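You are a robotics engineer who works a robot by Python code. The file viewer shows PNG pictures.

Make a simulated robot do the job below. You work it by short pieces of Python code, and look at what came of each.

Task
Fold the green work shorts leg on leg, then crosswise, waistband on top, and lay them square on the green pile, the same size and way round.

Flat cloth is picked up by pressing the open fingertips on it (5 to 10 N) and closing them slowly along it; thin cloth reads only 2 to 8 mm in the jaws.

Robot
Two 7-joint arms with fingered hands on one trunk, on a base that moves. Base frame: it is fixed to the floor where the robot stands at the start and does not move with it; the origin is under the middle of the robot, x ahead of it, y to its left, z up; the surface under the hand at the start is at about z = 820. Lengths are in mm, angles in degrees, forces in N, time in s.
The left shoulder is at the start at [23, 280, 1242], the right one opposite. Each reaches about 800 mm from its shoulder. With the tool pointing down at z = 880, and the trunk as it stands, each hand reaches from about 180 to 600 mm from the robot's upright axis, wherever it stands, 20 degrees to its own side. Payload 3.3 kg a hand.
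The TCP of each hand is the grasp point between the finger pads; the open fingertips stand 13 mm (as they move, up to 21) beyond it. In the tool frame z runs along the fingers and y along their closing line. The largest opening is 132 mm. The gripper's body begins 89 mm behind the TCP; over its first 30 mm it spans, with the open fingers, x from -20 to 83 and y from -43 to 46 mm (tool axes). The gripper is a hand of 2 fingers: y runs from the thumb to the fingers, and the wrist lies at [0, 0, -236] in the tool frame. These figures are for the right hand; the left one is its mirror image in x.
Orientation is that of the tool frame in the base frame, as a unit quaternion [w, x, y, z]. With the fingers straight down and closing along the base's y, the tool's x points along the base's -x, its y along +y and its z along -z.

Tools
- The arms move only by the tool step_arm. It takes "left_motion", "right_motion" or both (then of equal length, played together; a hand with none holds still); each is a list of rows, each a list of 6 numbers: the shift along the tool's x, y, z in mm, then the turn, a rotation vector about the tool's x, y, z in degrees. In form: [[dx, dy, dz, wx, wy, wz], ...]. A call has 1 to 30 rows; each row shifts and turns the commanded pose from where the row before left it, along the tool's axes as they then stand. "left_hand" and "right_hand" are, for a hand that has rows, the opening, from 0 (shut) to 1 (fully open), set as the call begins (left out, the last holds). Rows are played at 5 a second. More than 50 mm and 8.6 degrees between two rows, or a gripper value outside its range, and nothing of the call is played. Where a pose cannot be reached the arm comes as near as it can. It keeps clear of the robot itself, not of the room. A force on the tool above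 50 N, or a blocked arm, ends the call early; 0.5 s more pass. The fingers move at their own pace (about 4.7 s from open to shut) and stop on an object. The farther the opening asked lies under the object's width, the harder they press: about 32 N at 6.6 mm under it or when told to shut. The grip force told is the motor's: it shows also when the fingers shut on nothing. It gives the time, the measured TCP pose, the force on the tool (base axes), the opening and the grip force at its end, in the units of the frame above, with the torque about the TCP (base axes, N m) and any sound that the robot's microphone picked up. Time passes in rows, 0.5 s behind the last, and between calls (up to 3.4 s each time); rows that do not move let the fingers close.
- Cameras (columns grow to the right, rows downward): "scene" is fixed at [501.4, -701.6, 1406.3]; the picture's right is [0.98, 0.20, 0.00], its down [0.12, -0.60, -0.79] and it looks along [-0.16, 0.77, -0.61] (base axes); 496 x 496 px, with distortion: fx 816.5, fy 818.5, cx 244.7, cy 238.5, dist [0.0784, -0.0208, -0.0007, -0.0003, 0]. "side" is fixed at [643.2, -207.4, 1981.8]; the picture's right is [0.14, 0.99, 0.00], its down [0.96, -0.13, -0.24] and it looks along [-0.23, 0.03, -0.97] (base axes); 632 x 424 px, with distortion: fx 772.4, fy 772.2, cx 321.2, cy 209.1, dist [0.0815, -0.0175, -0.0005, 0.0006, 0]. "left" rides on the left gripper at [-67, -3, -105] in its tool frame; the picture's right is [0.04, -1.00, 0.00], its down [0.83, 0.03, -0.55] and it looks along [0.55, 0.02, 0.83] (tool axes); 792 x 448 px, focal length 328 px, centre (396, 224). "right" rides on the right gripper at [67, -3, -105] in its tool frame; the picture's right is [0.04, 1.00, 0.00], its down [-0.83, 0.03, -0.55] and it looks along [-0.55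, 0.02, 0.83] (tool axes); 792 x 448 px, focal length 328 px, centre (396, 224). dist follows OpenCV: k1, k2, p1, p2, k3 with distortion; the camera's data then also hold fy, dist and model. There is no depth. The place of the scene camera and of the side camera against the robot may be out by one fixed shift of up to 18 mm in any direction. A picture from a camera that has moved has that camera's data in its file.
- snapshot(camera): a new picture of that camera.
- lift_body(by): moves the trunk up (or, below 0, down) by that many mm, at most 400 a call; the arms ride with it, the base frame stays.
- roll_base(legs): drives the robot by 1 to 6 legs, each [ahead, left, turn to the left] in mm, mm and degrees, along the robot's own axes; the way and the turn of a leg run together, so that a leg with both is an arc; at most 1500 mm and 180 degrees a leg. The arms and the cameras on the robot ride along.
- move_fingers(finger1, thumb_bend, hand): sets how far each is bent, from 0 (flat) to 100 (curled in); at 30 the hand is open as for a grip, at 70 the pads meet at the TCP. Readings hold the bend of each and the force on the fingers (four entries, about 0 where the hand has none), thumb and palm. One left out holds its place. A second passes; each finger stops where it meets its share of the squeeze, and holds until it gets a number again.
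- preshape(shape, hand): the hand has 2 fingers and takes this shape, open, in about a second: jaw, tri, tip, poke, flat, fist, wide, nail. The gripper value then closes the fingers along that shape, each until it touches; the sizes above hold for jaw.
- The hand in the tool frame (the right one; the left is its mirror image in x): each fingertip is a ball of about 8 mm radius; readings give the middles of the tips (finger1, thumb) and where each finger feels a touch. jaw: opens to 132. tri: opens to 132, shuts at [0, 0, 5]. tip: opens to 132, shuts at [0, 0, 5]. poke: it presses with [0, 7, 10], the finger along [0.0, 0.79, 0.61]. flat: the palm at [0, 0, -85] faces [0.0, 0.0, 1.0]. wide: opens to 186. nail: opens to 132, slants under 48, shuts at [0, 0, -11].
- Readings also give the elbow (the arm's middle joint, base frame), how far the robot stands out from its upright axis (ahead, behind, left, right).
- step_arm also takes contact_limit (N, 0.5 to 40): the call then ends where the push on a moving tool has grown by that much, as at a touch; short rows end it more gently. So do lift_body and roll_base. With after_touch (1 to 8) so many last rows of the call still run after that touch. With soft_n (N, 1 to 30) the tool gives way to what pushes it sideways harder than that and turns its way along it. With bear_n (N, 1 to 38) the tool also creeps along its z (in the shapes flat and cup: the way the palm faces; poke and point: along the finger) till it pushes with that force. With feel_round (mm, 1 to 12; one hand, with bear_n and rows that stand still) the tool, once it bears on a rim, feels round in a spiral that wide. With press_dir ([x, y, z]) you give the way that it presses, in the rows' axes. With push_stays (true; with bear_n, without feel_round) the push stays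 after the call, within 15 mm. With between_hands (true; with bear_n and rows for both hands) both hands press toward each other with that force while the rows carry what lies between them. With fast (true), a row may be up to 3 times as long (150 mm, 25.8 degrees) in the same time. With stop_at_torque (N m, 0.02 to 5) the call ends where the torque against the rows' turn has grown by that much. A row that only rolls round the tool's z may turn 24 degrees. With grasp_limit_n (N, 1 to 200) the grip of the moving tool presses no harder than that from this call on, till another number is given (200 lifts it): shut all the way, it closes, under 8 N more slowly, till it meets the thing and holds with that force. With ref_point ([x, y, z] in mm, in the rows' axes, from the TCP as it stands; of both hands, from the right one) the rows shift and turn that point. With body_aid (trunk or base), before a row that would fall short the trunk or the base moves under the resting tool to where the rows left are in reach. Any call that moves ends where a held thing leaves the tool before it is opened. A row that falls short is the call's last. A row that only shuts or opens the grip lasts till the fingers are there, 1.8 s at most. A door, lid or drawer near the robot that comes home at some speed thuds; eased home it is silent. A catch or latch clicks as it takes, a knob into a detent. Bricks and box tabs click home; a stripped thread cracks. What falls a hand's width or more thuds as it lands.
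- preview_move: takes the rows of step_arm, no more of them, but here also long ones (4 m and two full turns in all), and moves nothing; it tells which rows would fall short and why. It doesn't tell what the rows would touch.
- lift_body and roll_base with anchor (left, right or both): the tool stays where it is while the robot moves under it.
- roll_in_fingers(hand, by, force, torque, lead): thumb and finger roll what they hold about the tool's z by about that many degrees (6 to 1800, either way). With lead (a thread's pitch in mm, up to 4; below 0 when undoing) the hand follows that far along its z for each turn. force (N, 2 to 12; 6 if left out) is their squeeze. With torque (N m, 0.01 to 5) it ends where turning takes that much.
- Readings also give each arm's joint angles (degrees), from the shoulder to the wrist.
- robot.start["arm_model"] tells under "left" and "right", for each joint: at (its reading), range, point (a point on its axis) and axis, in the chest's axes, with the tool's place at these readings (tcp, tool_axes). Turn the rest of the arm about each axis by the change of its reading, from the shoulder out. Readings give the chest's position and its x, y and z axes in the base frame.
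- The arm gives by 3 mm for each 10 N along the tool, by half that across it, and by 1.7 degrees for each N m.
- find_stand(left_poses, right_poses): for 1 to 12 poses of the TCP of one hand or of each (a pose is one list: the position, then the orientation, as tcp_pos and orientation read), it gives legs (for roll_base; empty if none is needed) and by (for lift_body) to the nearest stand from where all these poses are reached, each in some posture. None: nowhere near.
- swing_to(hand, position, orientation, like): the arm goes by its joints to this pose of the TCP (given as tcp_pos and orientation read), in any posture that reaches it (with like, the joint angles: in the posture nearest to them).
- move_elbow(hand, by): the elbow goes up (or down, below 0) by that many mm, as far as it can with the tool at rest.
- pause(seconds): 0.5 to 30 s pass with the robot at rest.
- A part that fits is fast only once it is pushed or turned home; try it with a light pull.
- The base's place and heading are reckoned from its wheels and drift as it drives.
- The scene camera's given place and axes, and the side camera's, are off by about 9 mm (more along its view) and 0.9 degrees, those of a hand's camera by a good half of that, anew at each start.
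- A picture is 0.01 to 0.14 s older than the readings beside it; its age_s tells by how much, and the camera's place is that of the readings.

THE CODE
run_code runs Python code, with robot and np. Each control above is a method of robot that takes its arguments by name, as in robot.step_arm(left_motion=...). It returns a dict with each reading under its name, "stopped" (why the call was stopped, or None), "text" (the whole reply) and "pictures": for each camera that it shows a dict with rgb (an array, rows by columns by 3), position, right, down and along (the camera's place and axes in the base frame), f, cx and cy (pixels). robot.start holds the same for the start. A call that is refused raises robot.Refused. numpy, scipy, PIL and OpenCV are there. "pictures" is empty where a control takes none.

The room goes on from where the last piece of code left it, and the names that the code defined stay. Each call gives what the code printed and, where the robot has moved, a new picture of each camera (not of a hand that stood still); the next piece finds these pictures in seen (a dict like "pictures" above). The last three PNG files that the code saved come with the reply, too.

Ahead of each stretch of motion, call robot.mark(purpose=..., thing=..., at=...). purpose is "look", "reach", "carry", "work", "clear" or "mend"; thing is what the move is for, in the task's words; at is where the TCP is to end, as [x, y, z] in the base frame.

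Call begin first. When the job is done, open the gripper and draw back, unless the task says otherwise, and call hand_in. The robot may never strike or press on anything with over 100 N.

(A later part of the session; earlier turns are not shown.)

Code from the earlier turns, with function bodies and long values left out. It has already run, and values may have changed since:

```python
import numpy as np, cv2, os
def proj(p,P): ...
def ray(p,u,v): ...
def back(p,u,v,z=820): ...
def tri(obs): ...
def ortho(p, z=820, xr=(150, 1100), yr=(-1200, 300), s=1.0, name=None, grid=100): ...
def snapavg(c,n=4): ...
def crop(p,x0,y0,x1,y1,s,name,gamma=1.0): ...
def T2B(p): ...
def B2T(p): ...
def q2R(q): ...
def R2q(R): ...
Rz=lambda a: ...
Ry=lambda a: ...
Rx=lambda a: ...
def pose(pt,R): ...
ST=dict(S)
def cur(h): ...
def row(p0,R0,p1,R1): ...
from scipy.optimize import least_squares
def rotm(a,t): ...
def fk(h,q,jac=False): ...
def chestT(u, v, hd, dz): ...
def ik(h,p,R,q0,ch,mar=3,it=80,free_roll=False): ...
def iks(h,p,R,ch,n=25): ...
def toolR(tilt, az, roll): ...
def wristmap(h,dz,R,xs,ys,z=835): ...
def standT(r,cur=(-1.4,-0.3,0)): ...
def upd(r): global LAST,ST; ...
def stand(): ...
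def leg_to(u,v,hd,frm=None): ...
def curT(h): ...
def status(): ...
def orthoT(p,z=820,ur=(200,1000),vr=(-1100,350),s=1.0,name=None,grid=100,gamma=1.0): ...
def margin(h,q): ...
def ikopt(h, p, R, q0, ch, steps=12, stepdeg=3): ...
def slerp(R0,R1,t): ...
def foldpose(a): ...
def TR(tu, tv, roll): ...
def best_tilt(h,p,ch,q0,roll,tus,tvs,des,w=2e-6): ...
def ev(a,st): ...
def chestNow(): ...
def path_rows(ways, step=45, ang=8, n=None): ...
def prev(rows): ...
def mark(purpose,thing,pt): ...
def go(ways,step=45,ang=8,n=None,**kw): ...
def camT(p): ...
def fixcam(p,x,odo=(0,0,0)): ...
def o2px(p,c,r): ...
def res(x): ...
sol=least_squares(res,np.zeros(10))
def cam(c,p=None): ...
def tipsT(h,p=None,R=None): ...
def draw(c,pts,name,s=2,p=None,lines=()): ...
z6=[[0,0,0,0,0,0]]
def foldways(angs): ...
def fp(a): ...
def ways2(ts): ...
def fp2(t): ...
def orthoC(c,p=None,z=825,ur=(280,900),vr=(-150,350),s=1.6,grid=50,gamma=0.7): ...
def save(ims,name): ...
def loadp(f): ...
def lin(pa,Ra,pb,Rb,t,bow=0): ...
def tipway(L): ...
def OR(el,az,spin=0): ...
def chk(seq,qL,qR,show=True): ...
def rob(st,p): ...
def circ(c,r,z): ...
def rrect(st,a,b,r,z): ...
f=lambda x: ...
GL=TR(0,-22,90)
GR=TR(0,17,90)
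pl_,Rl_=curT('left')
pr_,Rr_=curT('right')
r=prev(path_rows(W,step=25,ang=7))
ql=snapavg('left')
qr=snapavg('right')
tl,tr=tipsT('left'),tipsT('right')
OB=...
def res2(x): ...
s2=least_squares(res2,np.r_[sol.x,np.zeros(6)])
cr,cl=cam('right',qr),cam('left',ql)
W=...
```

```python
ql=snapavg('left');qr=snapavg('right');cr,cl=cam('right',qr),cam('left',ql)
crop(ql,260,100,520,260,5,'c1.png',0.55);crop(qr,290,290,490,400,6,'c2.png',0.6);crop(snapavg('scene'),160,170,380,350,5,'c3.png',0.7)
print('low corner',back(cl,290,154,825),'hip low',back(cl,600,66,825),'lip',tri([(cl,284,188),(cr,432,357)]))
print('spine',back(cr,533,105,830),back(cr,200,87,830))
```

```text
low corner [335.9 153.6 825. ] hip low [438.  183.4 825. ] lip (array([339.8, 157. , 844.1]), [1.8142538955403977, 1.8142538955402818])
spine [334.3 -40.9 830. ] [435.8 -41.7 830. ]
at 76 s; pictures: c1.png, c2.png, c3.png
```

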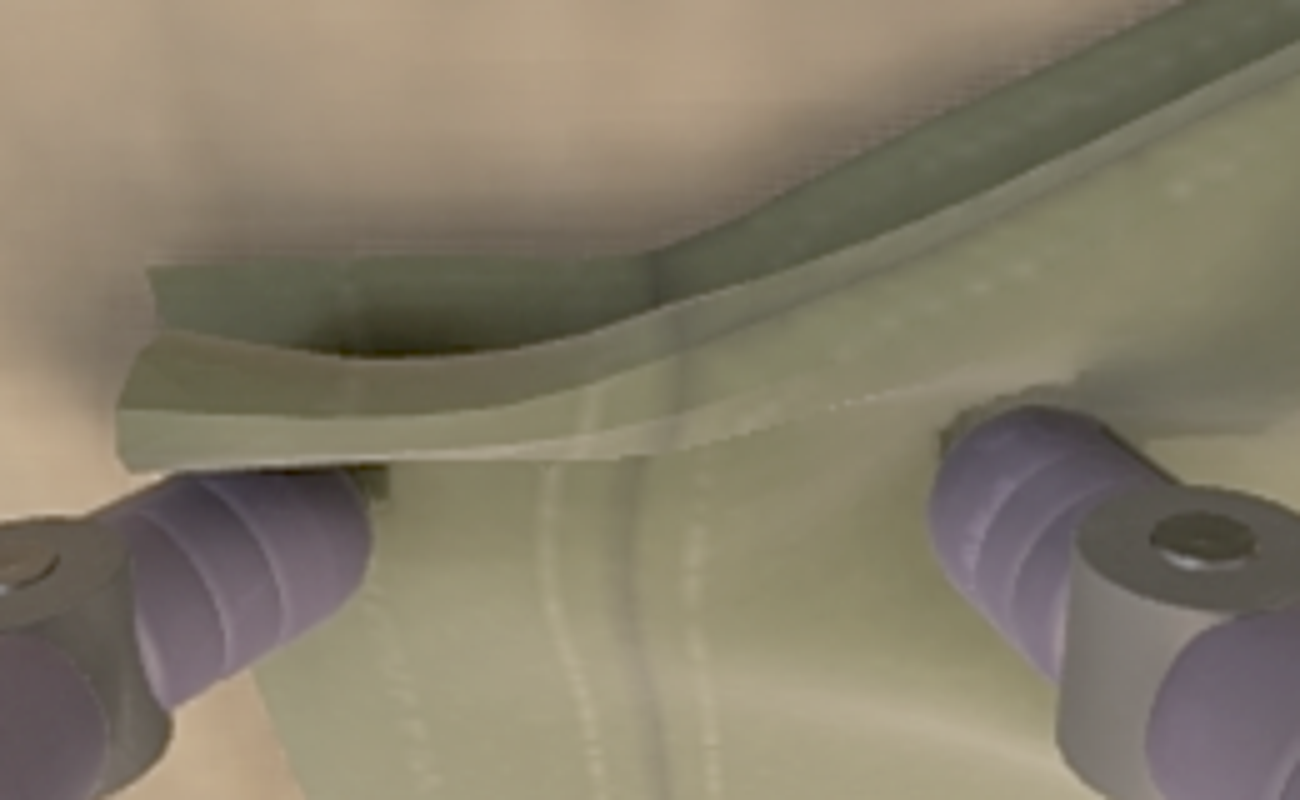

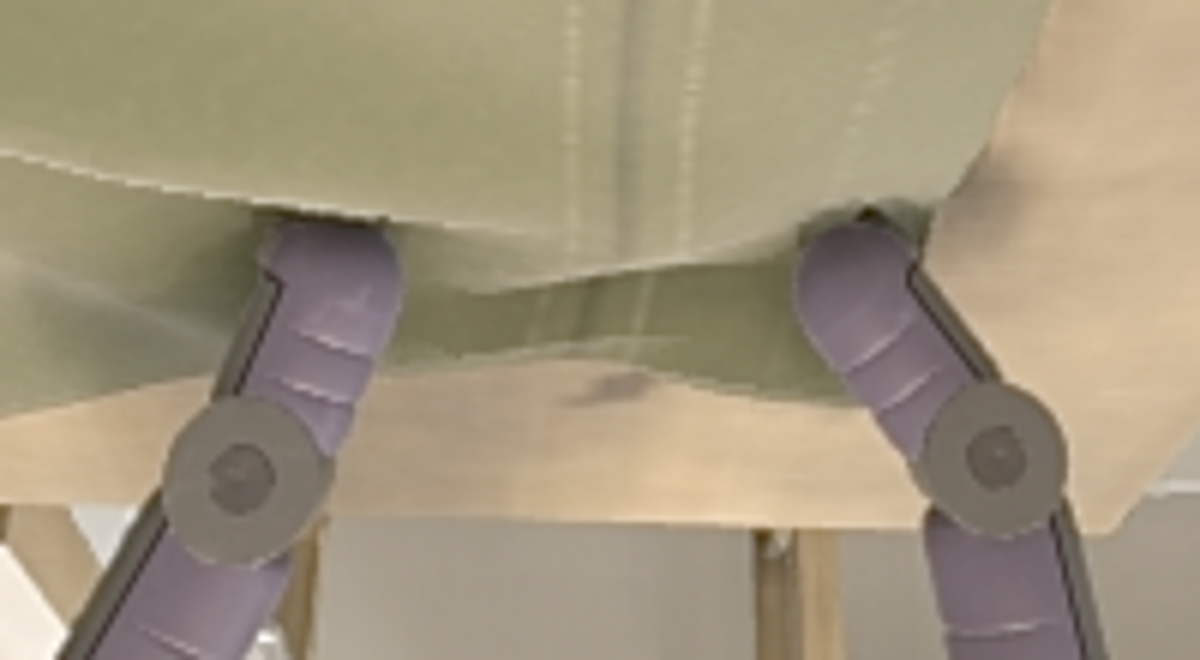

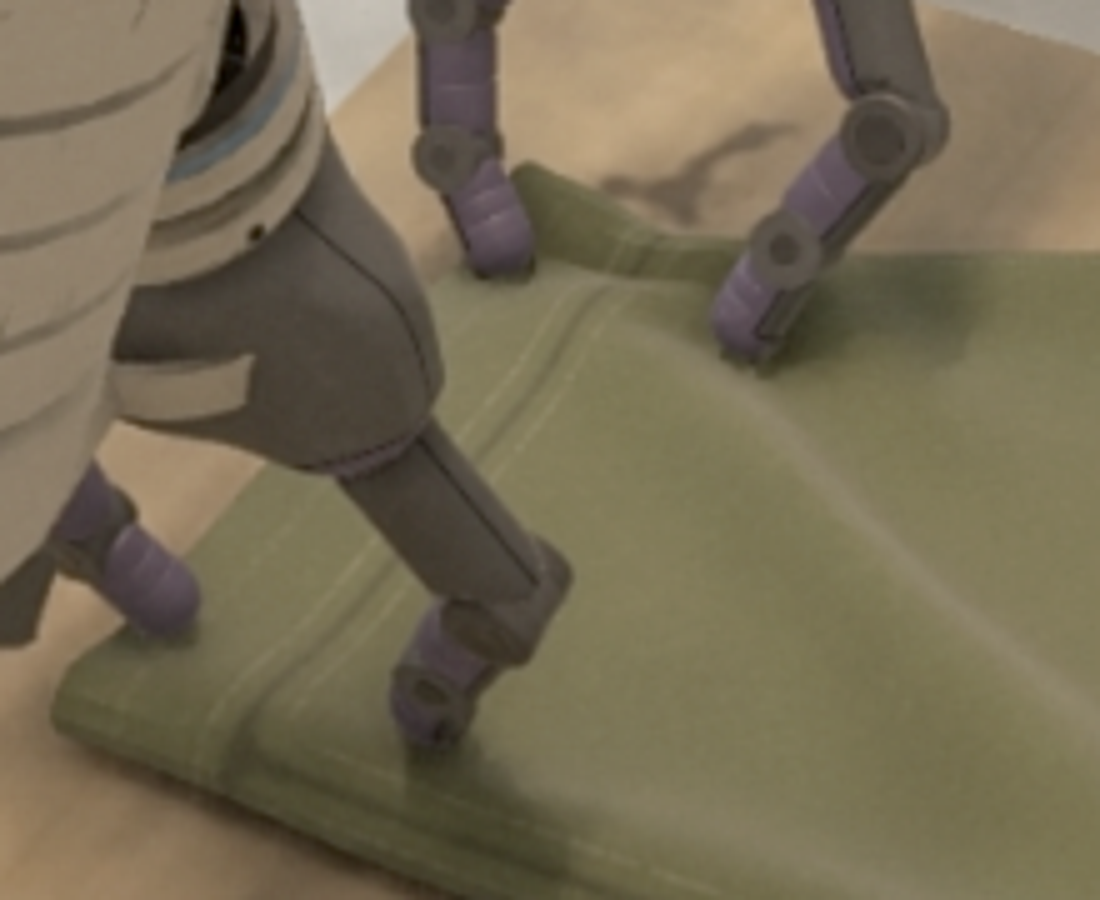

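```python
mark('work','green work shorts, pinch both ends of the waistband',(373,128,836))
go({'left':[((373,129,841),GL)],'right':[((372,-12,841),GR)]},n=2)
r=upd(robot.step_arm(left_motion=z6*6,right_motion=z6*6,bear_n=8));status()
```

```text
t 78.1 stopped None stand [134.1 -41.    4.1] chest z 1242.0
left [373.2 127.4 837.8] z-axis [  0. -37. -93.] y-axis [-100.    0.   -0.] F [0.0, 2.1, 5.9] w 45.6 g 0.1 q [75.7, 42.5, -105.6, 127.3, -52.8, -18.8, -19.3]
right [372.   -9.7 837. ] z-axis [  1.  30. -96.] y-axis [-100.   -0.   -1.] F [-0.4, -2.3, 7.1] w 44.2 g 0.0 q [77.4, 1.4, -104.9, 111.1, -63.5, -24.6, 17.5]
at 78 s; pictures: scene, right, left, side
```

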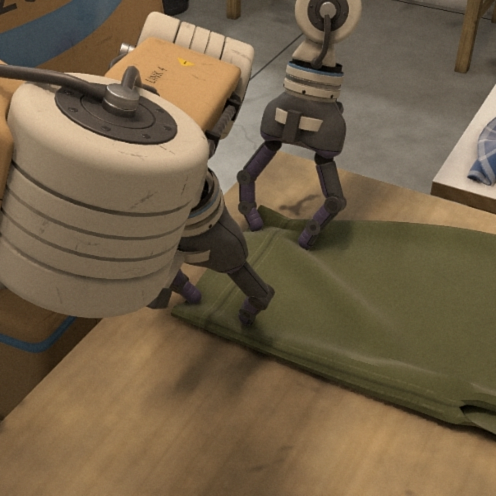

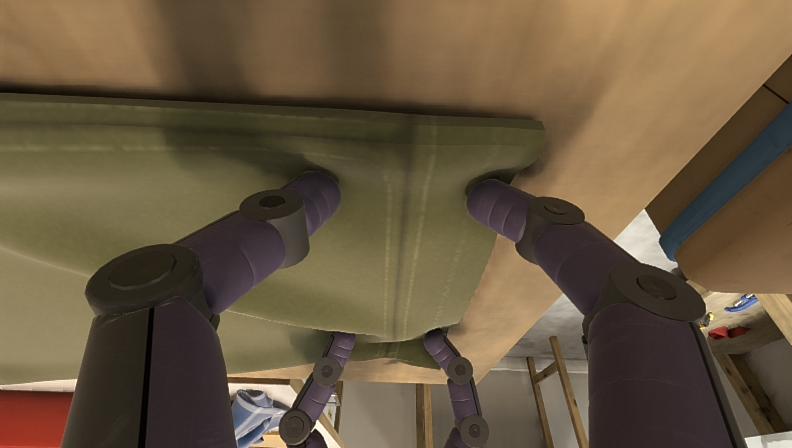

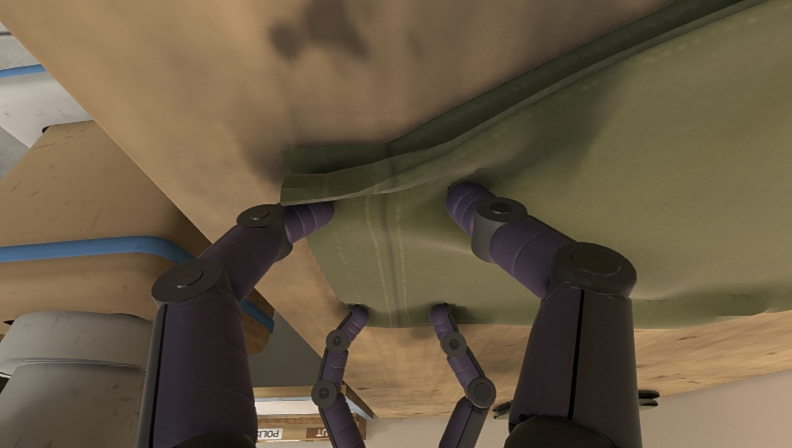

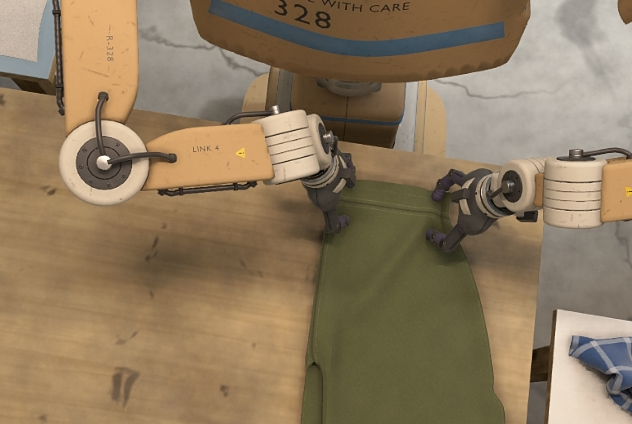

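```python
r=upd(robot.step_arm(left_motion=z6*10,right_motion=z6*10,bear_n=8,left_hand=0,right_hand=0));status();print(ST['left_fingertips'],ST['right_fingertips'])
ql=snapavg('left',2);qr=snapavg('right',2)
crop(ql,220,80,560,340,4,'c1.png',0.55);crop(qr,240,60,600,380,4,'c2.png',0.6)
```

```text
t 82.6 stopped None stand [134.1 -41.    4.1] chest z 1242.1
left [373.5 126.9 836.5] z-axis [  0. -38. -93.] y-axis [-100.    0.   -0.] F [0.3, 0.5, 7.5] w 15.1 g 31.7 q [75.3, 42.5, -105.5, 127.2, -52.6, -19.2, -19.7]
right [372.3  -8.1 837. ] z-axis [  1.  30. -95.] y-axis [-100.   -0.   -1.] F [0.7, 0.9, 9.0] w 15.1 g 32.3 q [77.3, 1.4, -104.8, 110.9, -63.3, -24.8, 17.3]
[[-0.3, 15.1, 2.3], [-0.2, -3.1, 1.0]] [[-0.8, -1.6, 1.0], [-0.4, -22.8, 3.2]]
at 83 s; pictures: scene, right, left, side, c1.png, c2.png
```

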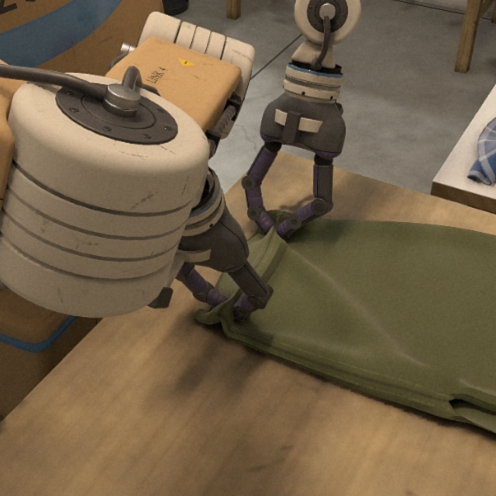

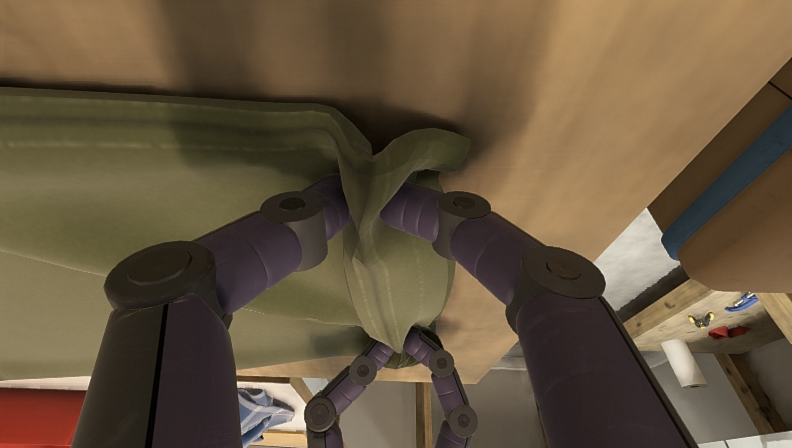

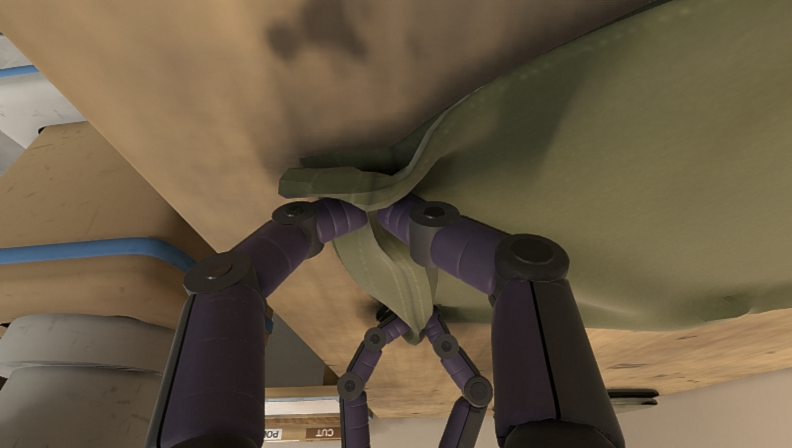

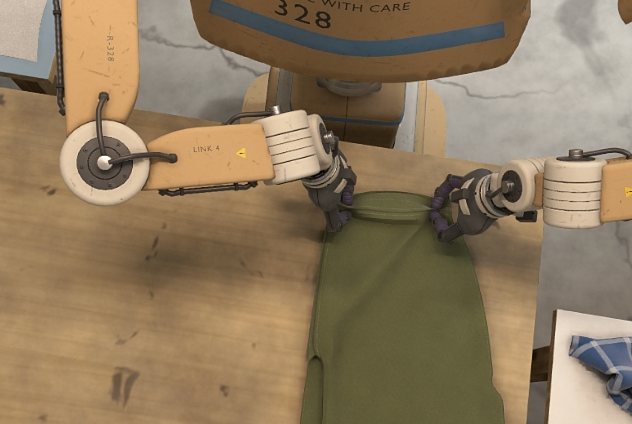

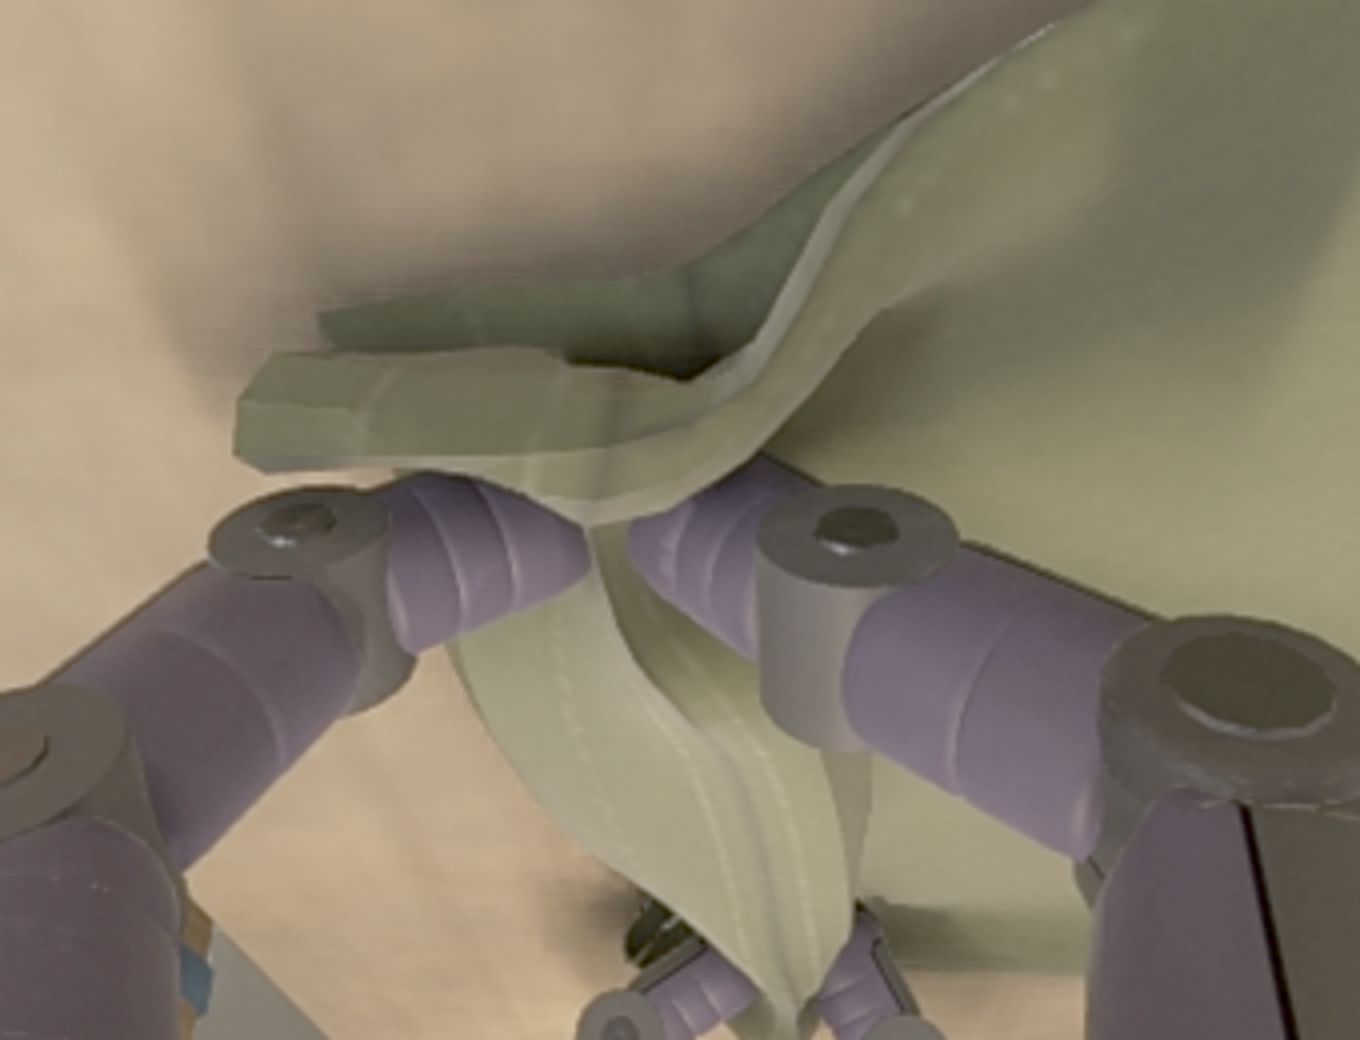

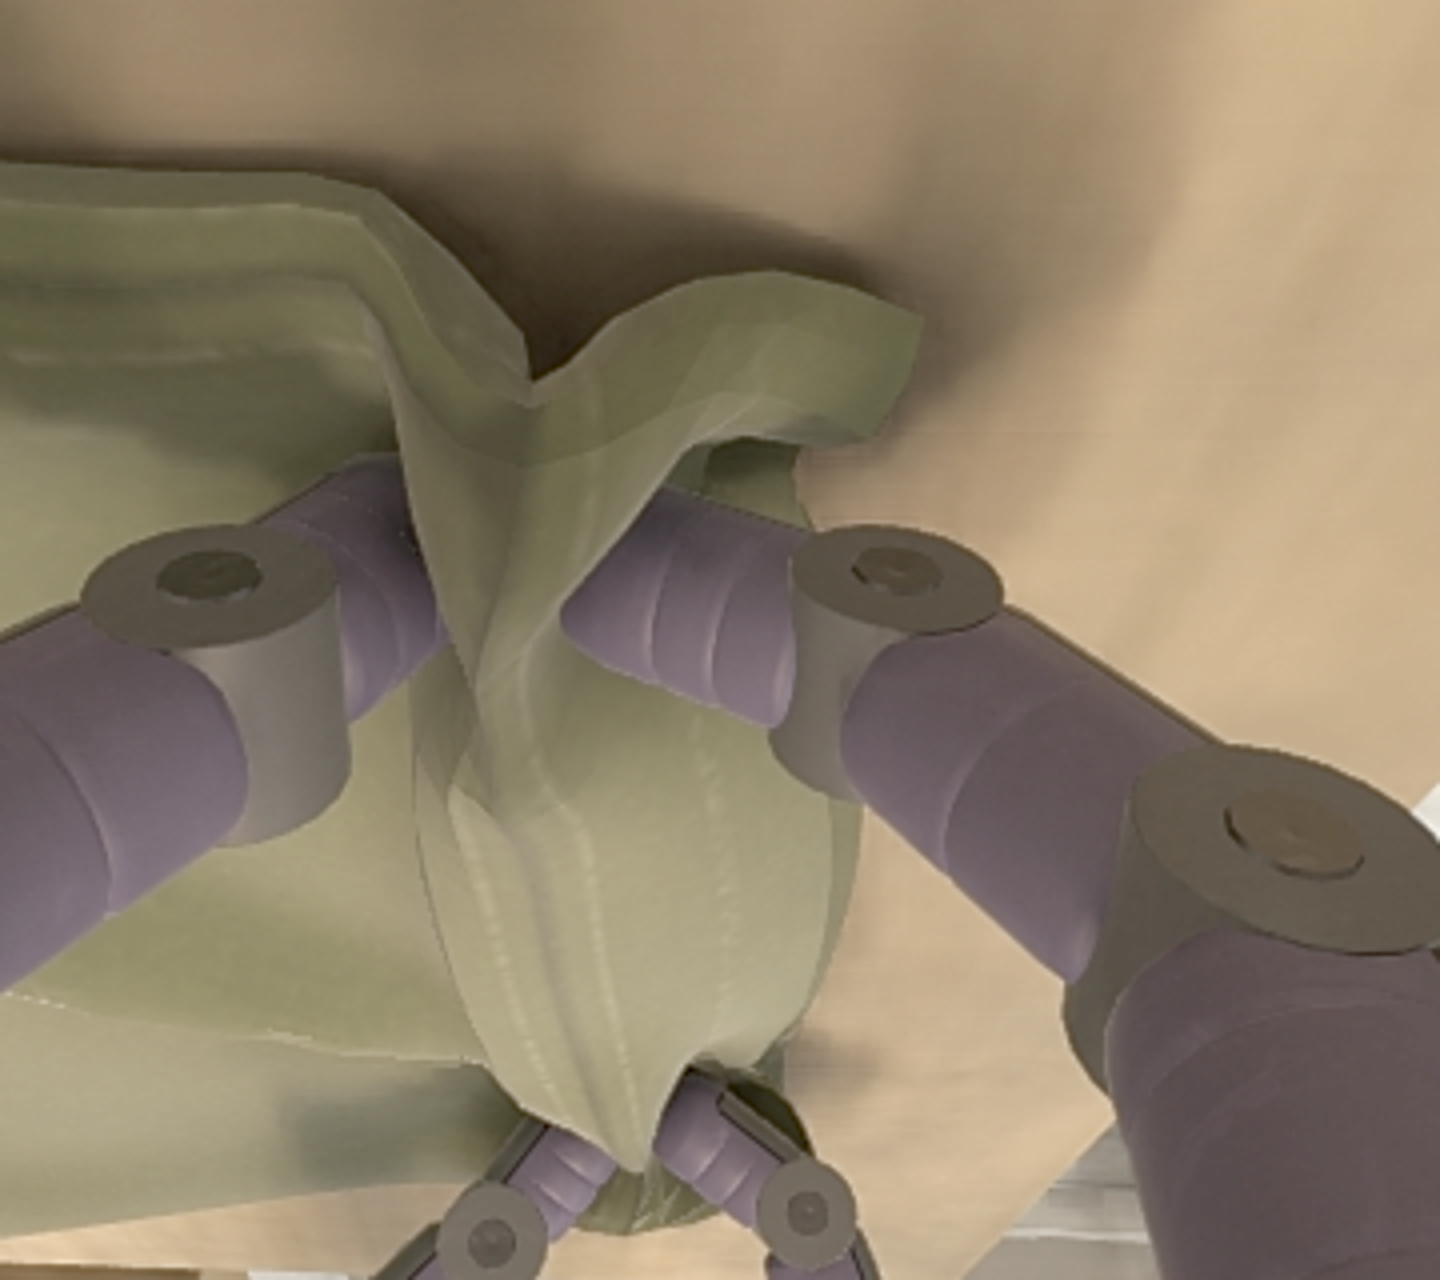

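```python
pl_,Rl_=curT('left');pr_,Rr_=curT('right')
mark('carry','green work shorts, lift by the waistband',(390,127,890))
go({'left':[(pl_+[1,0,10],Rl_),(pl_+[18,0,52],TR(4,-22,90))],'right':[(pr_+[1,0,10],Rr_),(pr_+[18,0,52],TR(4,17,90))]},n=[2,4]);status()
ql=snapavg('left',2);crop(ql,220,0,560,340,4,'c1.png',0.55)
```

```text
t 85.5 stopped None stand [134.1 -41.    4.1] chest z 1242.0
left [391.3 127.  885.2] z-axis [  7. -37. -93.] y-axis [-100.   -3.   -6.] F [0.2, -0.4, -0.3] w 12.9 g 31.6 q [83.0, 42.8, -101.9, 133.9, -58.5, -17.7, -9.2]
right [390.5 -10.  886.1] z-axis [  6.  29. -96.] y-axis [-100.    2.   -6.] F [0.0, 0.3, -0.3] w 14.6 g 32.0 q [84.8, 0.7, -99.7, 115.9, -70.2, -20.7, 26.3]
at 86 s; pictures: scene, right, left, side, c1.png
```

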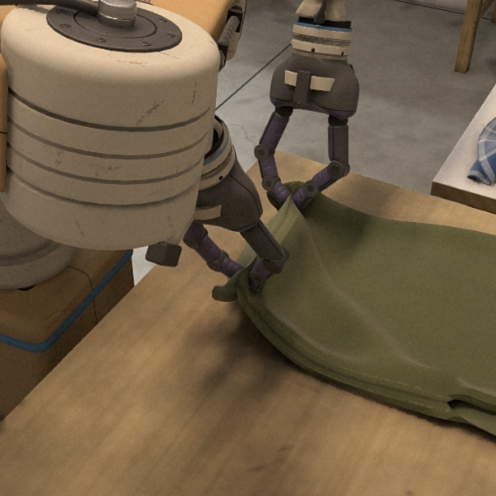

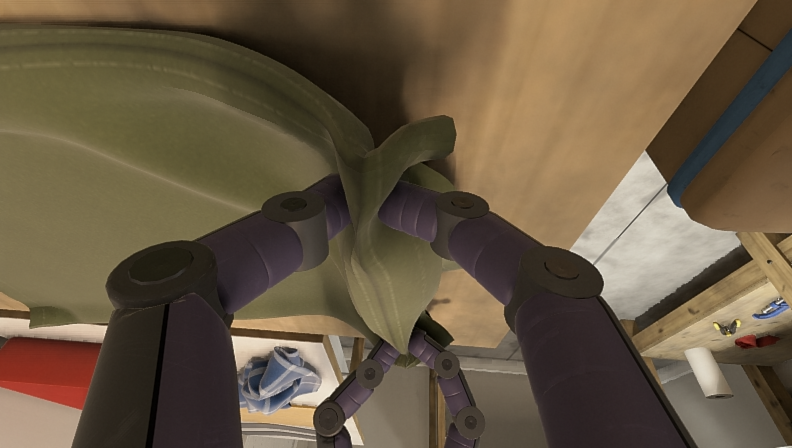

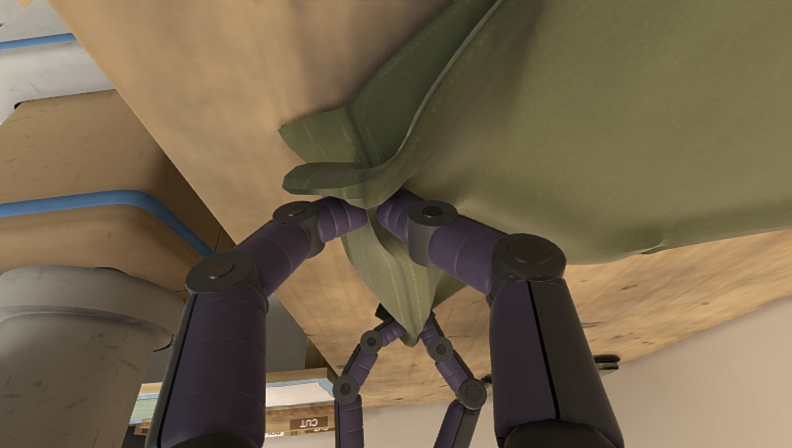

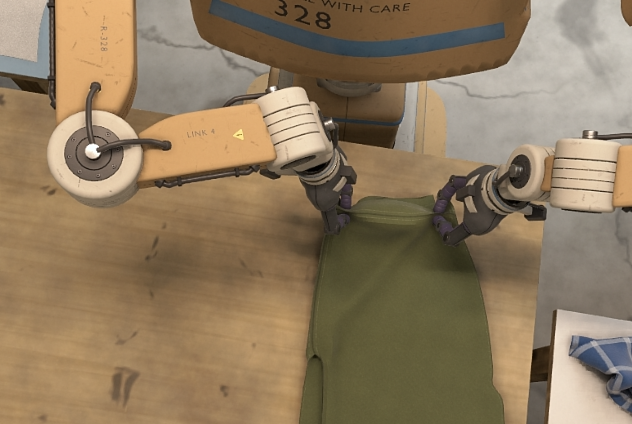

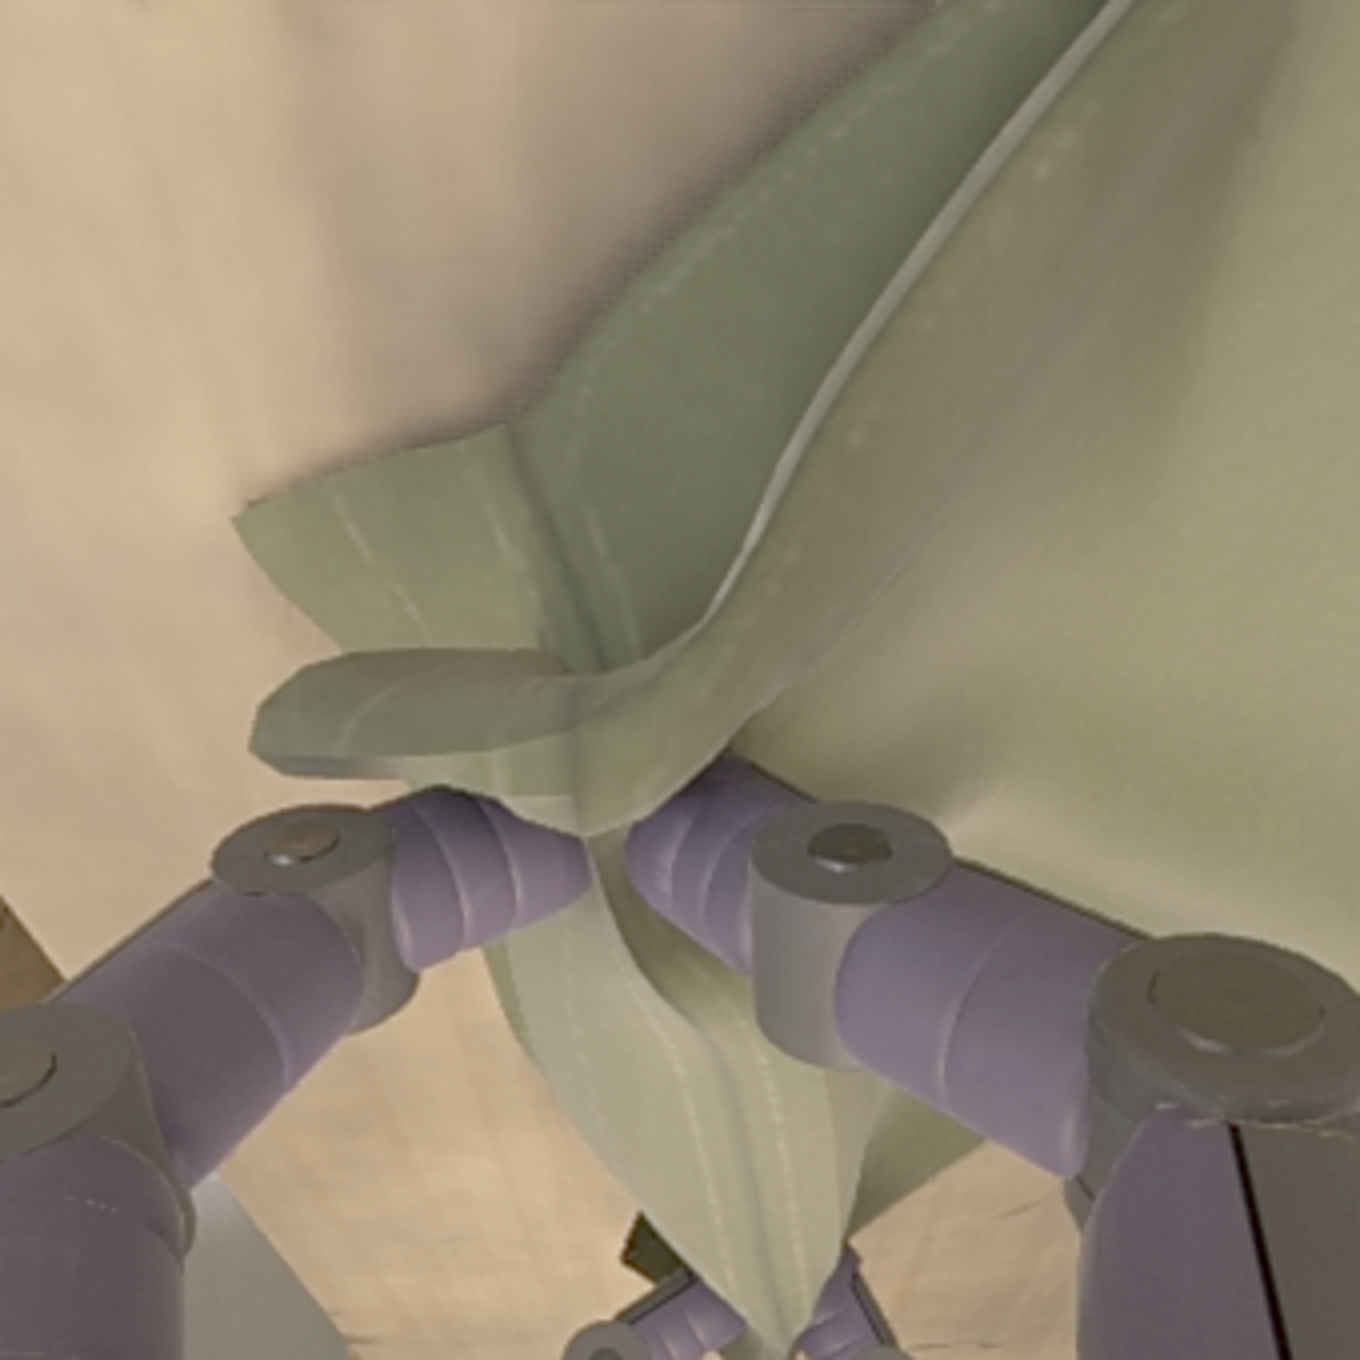

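```python
qL0=np.array(ST['left_joint angles']);qR0=np.array(ST['right_joint angles'])
for hd,D,azL,azR,el in[(-15,450,-45,-5,35),(-15,520,-45,-5,35),(-25,470,-50,-12,35),(-25,540,-50,-12,35),(-10,480,-40,0,30)]:
    st=(255-D*np.cos(np.radians(hd)),58-D*np.sin(np.radians(hd)),hd);print(np.round(st),azL,azR,el)
    seq=[('pre',st,0,(np.array((252,130,832))-70*OR(el,azL)[:,2],OR(el,azL)),(np.array((252,-15,832))-70*OR(el,azR)[:,2],OR(el,azR))),
         ('G',st,0,((252,130,832),OR(el,azL)),((252,-15,832),OR(el,azR))),
         ('l1',st,0,((330,130,1000),OR(el,azL)),((330,-15,1000),OR(el,azR))),
         ('l2',st,0,((370,130,1170),OR(el-10,azL)),((370,-15,1170),OR(el-10,azR))),
         ('l3',st,0,((390,130,1340),OR(10,azL)),((390,-15,1340),OR(10,azR)))]
    chk(seq,qL0,qR0)
```

```text
[-180.  174.  -15.] -45 -5 35
pre L e0 m20 [  38.   40.  -98.  124.   35.  -55. -140.] [  98.  564. 1049.] | R e1 m1 [  90.  -22. -144.  110.  -83.  -62.   56.] [  58.  -50. 1214.]
G L e0 m38 [  40.   32.  -93.  106.   20.  -48. -127.] [ 109.  525. 1038.] | R e0 m18 [  77.    7. -129.   97.  -21.  -71.  -35.] [  37. -189. 1153.]
l1 L e0 m29 [ 75.  36. -84. 115. -40. -47. -70.] [ 190.  521. 1177.] | R e0 m24 [  96.    7. -107.   98.  -60.  -51.  -16.] [  51. -188. 1260.]
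l2 L e0 m29 [105.  39. -91. 115. -44. -33. -53.] [ 187.  533. 1301.] | R e0 m24 [ 121.    5. -110.   96.  -60.  -36.  -10.] [  22. -167. 1379.]
l3 L e0 m36 [116.  40. -83. 108. -43. -27. -55.] [ 170.  542. 1346.] | R e0 m25 [ 130.    7. -101.   88.  -59.  -37.  -21.] [  -8. -168. 1423.]
[-247.  193.  -15.] -45 -5 35
pre L e0 m31 [  42.   39.  -84.  113.    5.  -49. -119.] [  49.  571. 1061.] | R e0 m32 [  73.   18. -115.  104.  -18.  -72.  -54.] [ -54. -217. 1144.]
G L e0 m51 [  45.   29.  -86.   93.    3.  -40. -116.] [  62.  519. 1051.] | R e0 m40 [ 53.  17. -97.  83.   9. -58. -98.] [ -93. -198. 1064.]
l1 L e0 m47 [ 74.  32. -80.  97. -36. -36. -82.] [ 127.  516. 1171.] | R e0 m34 [ 64.  11. -63.  81. -37. -63. -87.] [ -48. -180. 1121.]
l2 L e0 m44 [ 98.  34. -85.  96. -40. -25. -69.] [ 132.  524. 1275.] | R e0 m28 [ 79.   5. -53.  76. -49. -64. -85.] [ -18. -163. 1198.]
l3 L e0 m46 [108.  33. -78.  88. -38. -21. -71.] [ 122.  525. 1323.] | R e0 m28 [ 99.   5. -60.  68. -43. -56. -82.] [ -18. -159. 1295.]
[-171.  257.  -25.] -50 -12 35
pre L e3 m1 [  90.  -11. -146.  121.  -67.  -80.   31.] [ 196.  316. 1215.] | R e0 m24 [  78.   15. -123.  111.  -23.  -76.  -41.] [ -38. -173. 1165.]
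G L e0 m32 [  56.   26. -115.  104.   28.  -56. -110.] [ 212.  504. 1077.] | R e0 m33 [  63.   18. -114.   92.    8.  -63.  -82.] [ -69. -170. 1100.]
l1 L e0 m28 [ 78.  35. -87. 116. -44. -51. -61.] [ 256.  524. 1187.] | R e0 m33 [ 56.  10. -58.  92. -39. -70. -91.] [ -54. -138. 1090.]
l2 L e0 m27 [108.  38. -93. 117. -48. -36. -45.] [ 251.  542. 1312.] | R e0 m22 [  66.   -1.  -38.   88.  -47.  -78. -100.] [ -11. -103. 1138.]
l3 L e0 m34 [119.  40. -85. 110. -47. -31. -49.] [ 232.  560. 1357.] | R e0 m25 [ 93.   2. -50.  78. -53. -65. -80.] [   0. -122. 1273.]
[-234.  286.  -25.] -50 -12 35
pre L e0 m33 [  46.   35.  -90.  111.   12.  -55. -118.] [ 130.  583. 1061.] | R e0 m37 [  70.   21. -110.   98.   -7.  -63.  -72.] [-131. -160. 1131.]
G L e0 m48 [  47.   25.  -88.   91.    7.  -45. -113.] [ 128.  535. 1050.] | R e0 m38 [  52.   15.  -89.   75.    4.  -49. -103.] [-148. -116. 1060.]
l1 L e0 m46 [ 75.  31. -81.  98. -38. -41. -77.] [ 191.  535. 1172.] | R e0 m31 [ 70.   8. -70.  70. -34. -53. -87.] [ -85. -105. 1146.]
l2 L e0 m42 [100.  34. -87.  98. -42. -30. -63.] [ 196.  548. 1282.] | R e0 m26 [ 88.   3. -66.  64. -44. -50. -81.] [ -62.  -93. 1237.]
l3 L e0 m44 [110.  34. -80.  91. -40. -26. -67.] [ 184.  555. 1330.] | R e0 m23 [102.   0. -67.  55. -36. -45. -85.] [ -63.  -75. 1310.]
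[-218.  141.  -10.] -40 0 30
pre L e0 m27 [  36.   41.  -92.  117.   31.  -45. -137.] [  19.  555. 1045.] | R e0 m22 [  76.    8. -125.  109.  -44.  -85.  -15.] [  29. -203. 1153.]
G L e0 m45 [  40.   31.  -91.   98.   21.  -39. -127.] [  41.  508. 1036.] | R e0 m11 [  76.    7. -136.   92.    1.  -71.  -50.] [  27. -201. 1146.]
l1 L e0 m36 [ 64.  35. -75. 108. -28. -45. -90.] [ 107.  517. 1134.] | R e0 m41 [ 59.  18. -70.  98. -25. -71. -90.] [  -9. -244. 1100.]
l2 L e0 m37 [ 91.  37. -80. 107. -38. -36. -70.] [ 127.  522. 1247.] | R e0 m31 [  64.    8.  -45.   96.  -37.  -77. -101.] [  20. -206. 1130.]
l3 L e0 m43 [111.  35. -80.  97. -41. -25. -64.] [ 115.  513. 1333.] | R e0 m26 [ 85.   3. -38.  84. -49. -74. -95.] [  46. -185. 1232.]
at 86 s; pictures: none, as the robot has not moved
```

```python
mark('mend','green work shorts, draw the waistband over the table edge for a full grip',(275,-10,842))
go({'left':[((385,128,843),TR(0,-22,90))],'right':[((372,-10,843),TR(0,17,90))]},n=4);status()
u0,v0,h0=stand();r=upd(robot.roll_base(legs=[leg_to(u0-97,v0,h0)]));status()
```

```text
t 86.9 stopped None stand [134.1 -41.    4.1] chest z 1242.0
left [385.1 127.9 842.6] z-axis [  0. -37. -93.] y-axis [-100.   -0.    0.] F [0.1, -0.3, 0.4] w 12.9 g 31.9 q [76.1, 42.3, -103.6, 125.8, -54.4, -16.8, -19.4]
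right [372.5  -9.9 843.2] z-axis [  0.  30. -95.] y-axis [-100.    0.   -0.] F [1.5, -0.2, 1.6] w 14.8 g 32.0 q [77.8, 1.7, -103.6, 111.9, -64.8, -24.0, 18.3]
t 88.7 stopped None stand [ 46.4 -37.1   3.9] chest z 1242.0
left [291.1 127.1 843.1] z-axis [  0. -37. -93.] y-axis [-100.   -0.    0.] F [0.6, -0.4, 0.8] w 12.9 g 31.9 q [76.2, 42.3, -103.6, 125.8, -54.5, -16.7, -19.3]
right [278.  -10.4 843.2] z-axis [  0.  30. -95.] y-axis [-100.    0.   -0.] F [-0.5, 0.1, 1.6] w 14.6 g 32.1 q [77.8, 1.7, -103.6, 111.9, -64.8, -23.9, 18.3]
at 89 s; pictures: scene, right, left, side
```

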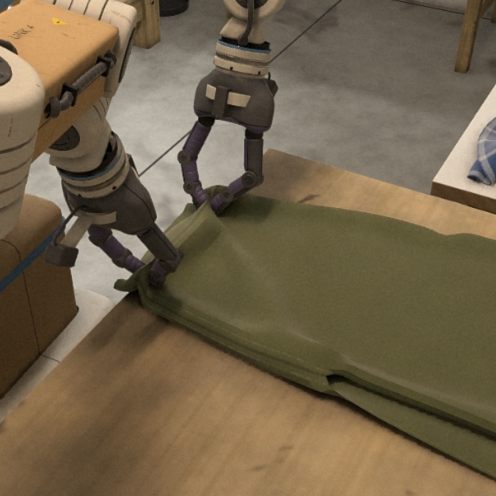

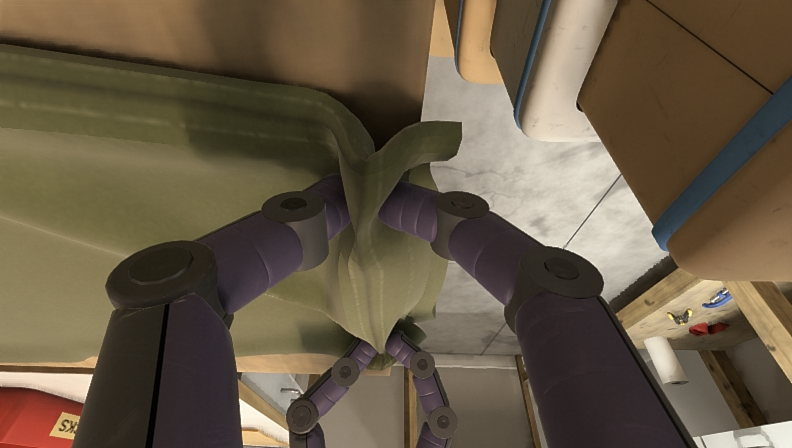

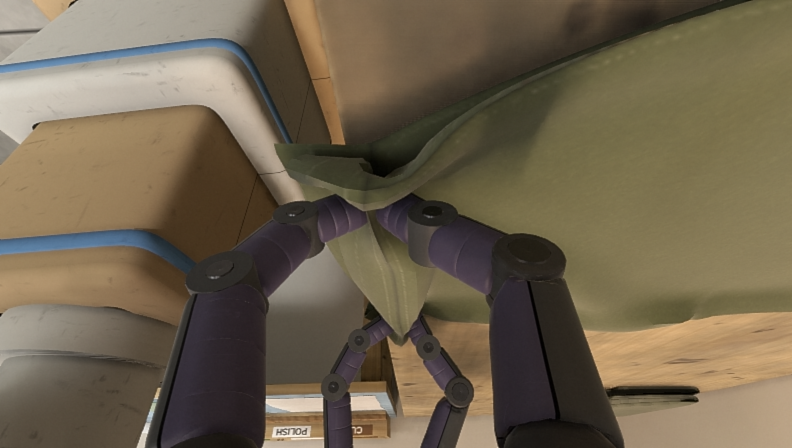

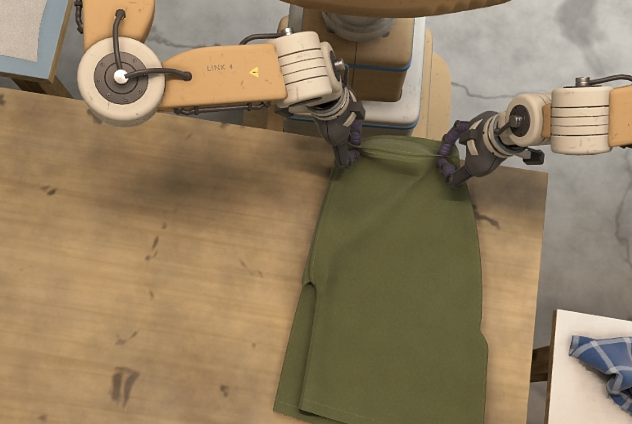

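```python
cl,cr=cam('left'),cam('right')
print('low corner',back(cl,275,144,822),'edge',back(cl,345,135,821),back(cl,317,0,821),back(cr,434,0,821))
save([orthoC('side',snapavg('side'),z=828,ur=(180,780),vr=(-120,320),s=2)],'o1.png')
```

```text
low corner [247.4 144.2 822. ] edge [274.8 146.3 821. ] [274.8 191.8 821. ] [274.2 -65.1 821. ]
at 93 s; pictures: o1.png
```

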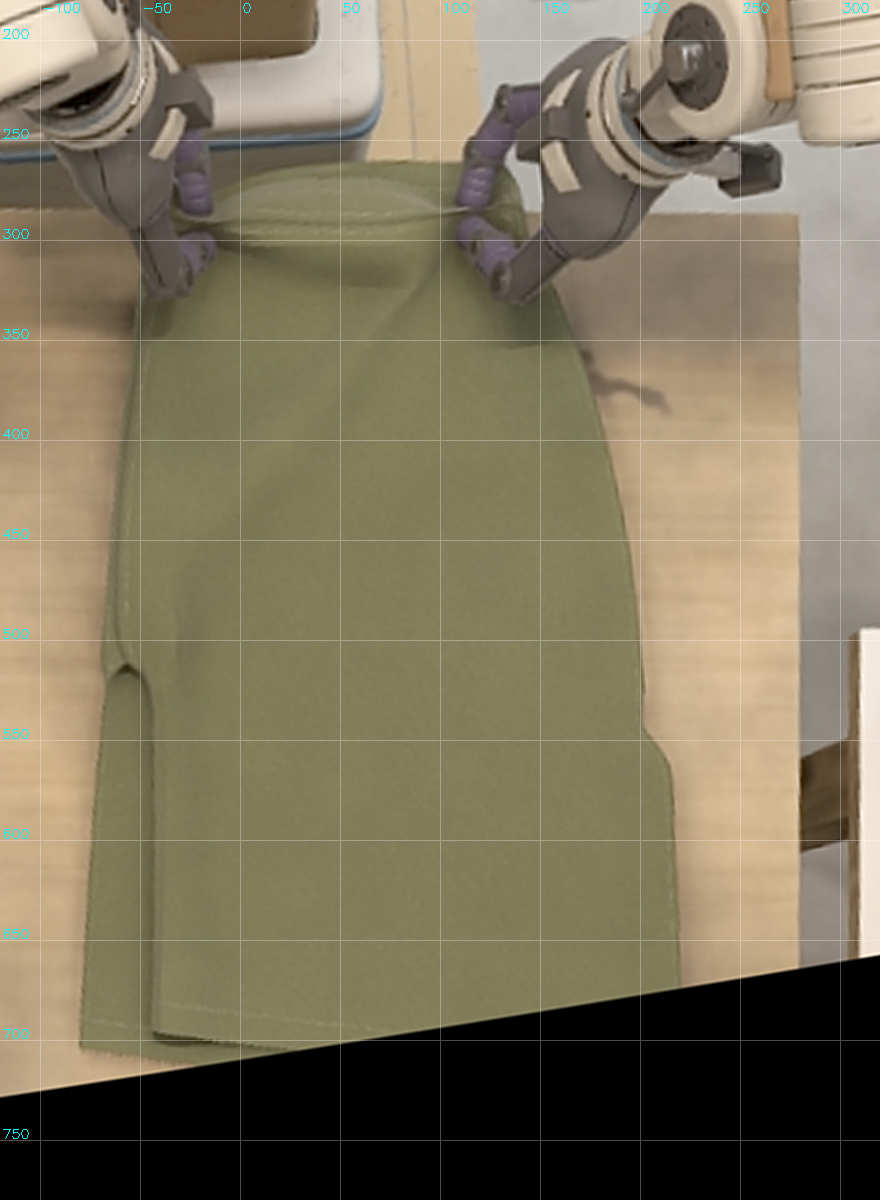

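```python
mark('mend','green work shorts, draw the waistband over the table edge for a full grip',(262,127,843))
W={'left':[((262,127,843),TR(0,-22,90))],'right':[((274,-10,843),TR(0,17,90))]}
r=prev(path_rows(W,n=4))
if 'every row' in r['text']:
    go(W,n=4);status()
    q=snapavg('left',1);crop(q,150,60,500,300,4,'c1.png',0.6)
```

```text
rows 4 | every row is in reach
left fingertips at the last pose, as now bent (base frame): [[272.0, 50.0, 840.0], [290.0, 45.0, 842.0]]
right fingertips at the last pose, as now bent (base frame): [[263.0, -89.0, 842.0], [282.0, -94.0, 840.0]]
t 94.0 stopped None stand [ 46.6 -37.2   3.9] chest z 1242.0
left [262.2 126.9 843.6] z-axis [  0. -37. -93.] y-axis [-100.   -0.   -0.] F [1.3, -1.7, 0.0] w 12.9 g 31.4 q [74.5, 43.5, -104.4, 131.9, -54.9, -21.8, -16.2]
right [273.7  -9.7 843.6] z-axis [  0.  30. -95.] y-axis [-100.   -0.   -0.] F [-0.2, 0.5, 1.2] w 14.6 g 32.3 q [77.6, 1.2, -103.6, 112.4, -65.1, -24.4, 19.3]
at 94 s; pictures: scene, right, left, side, c1.png
```

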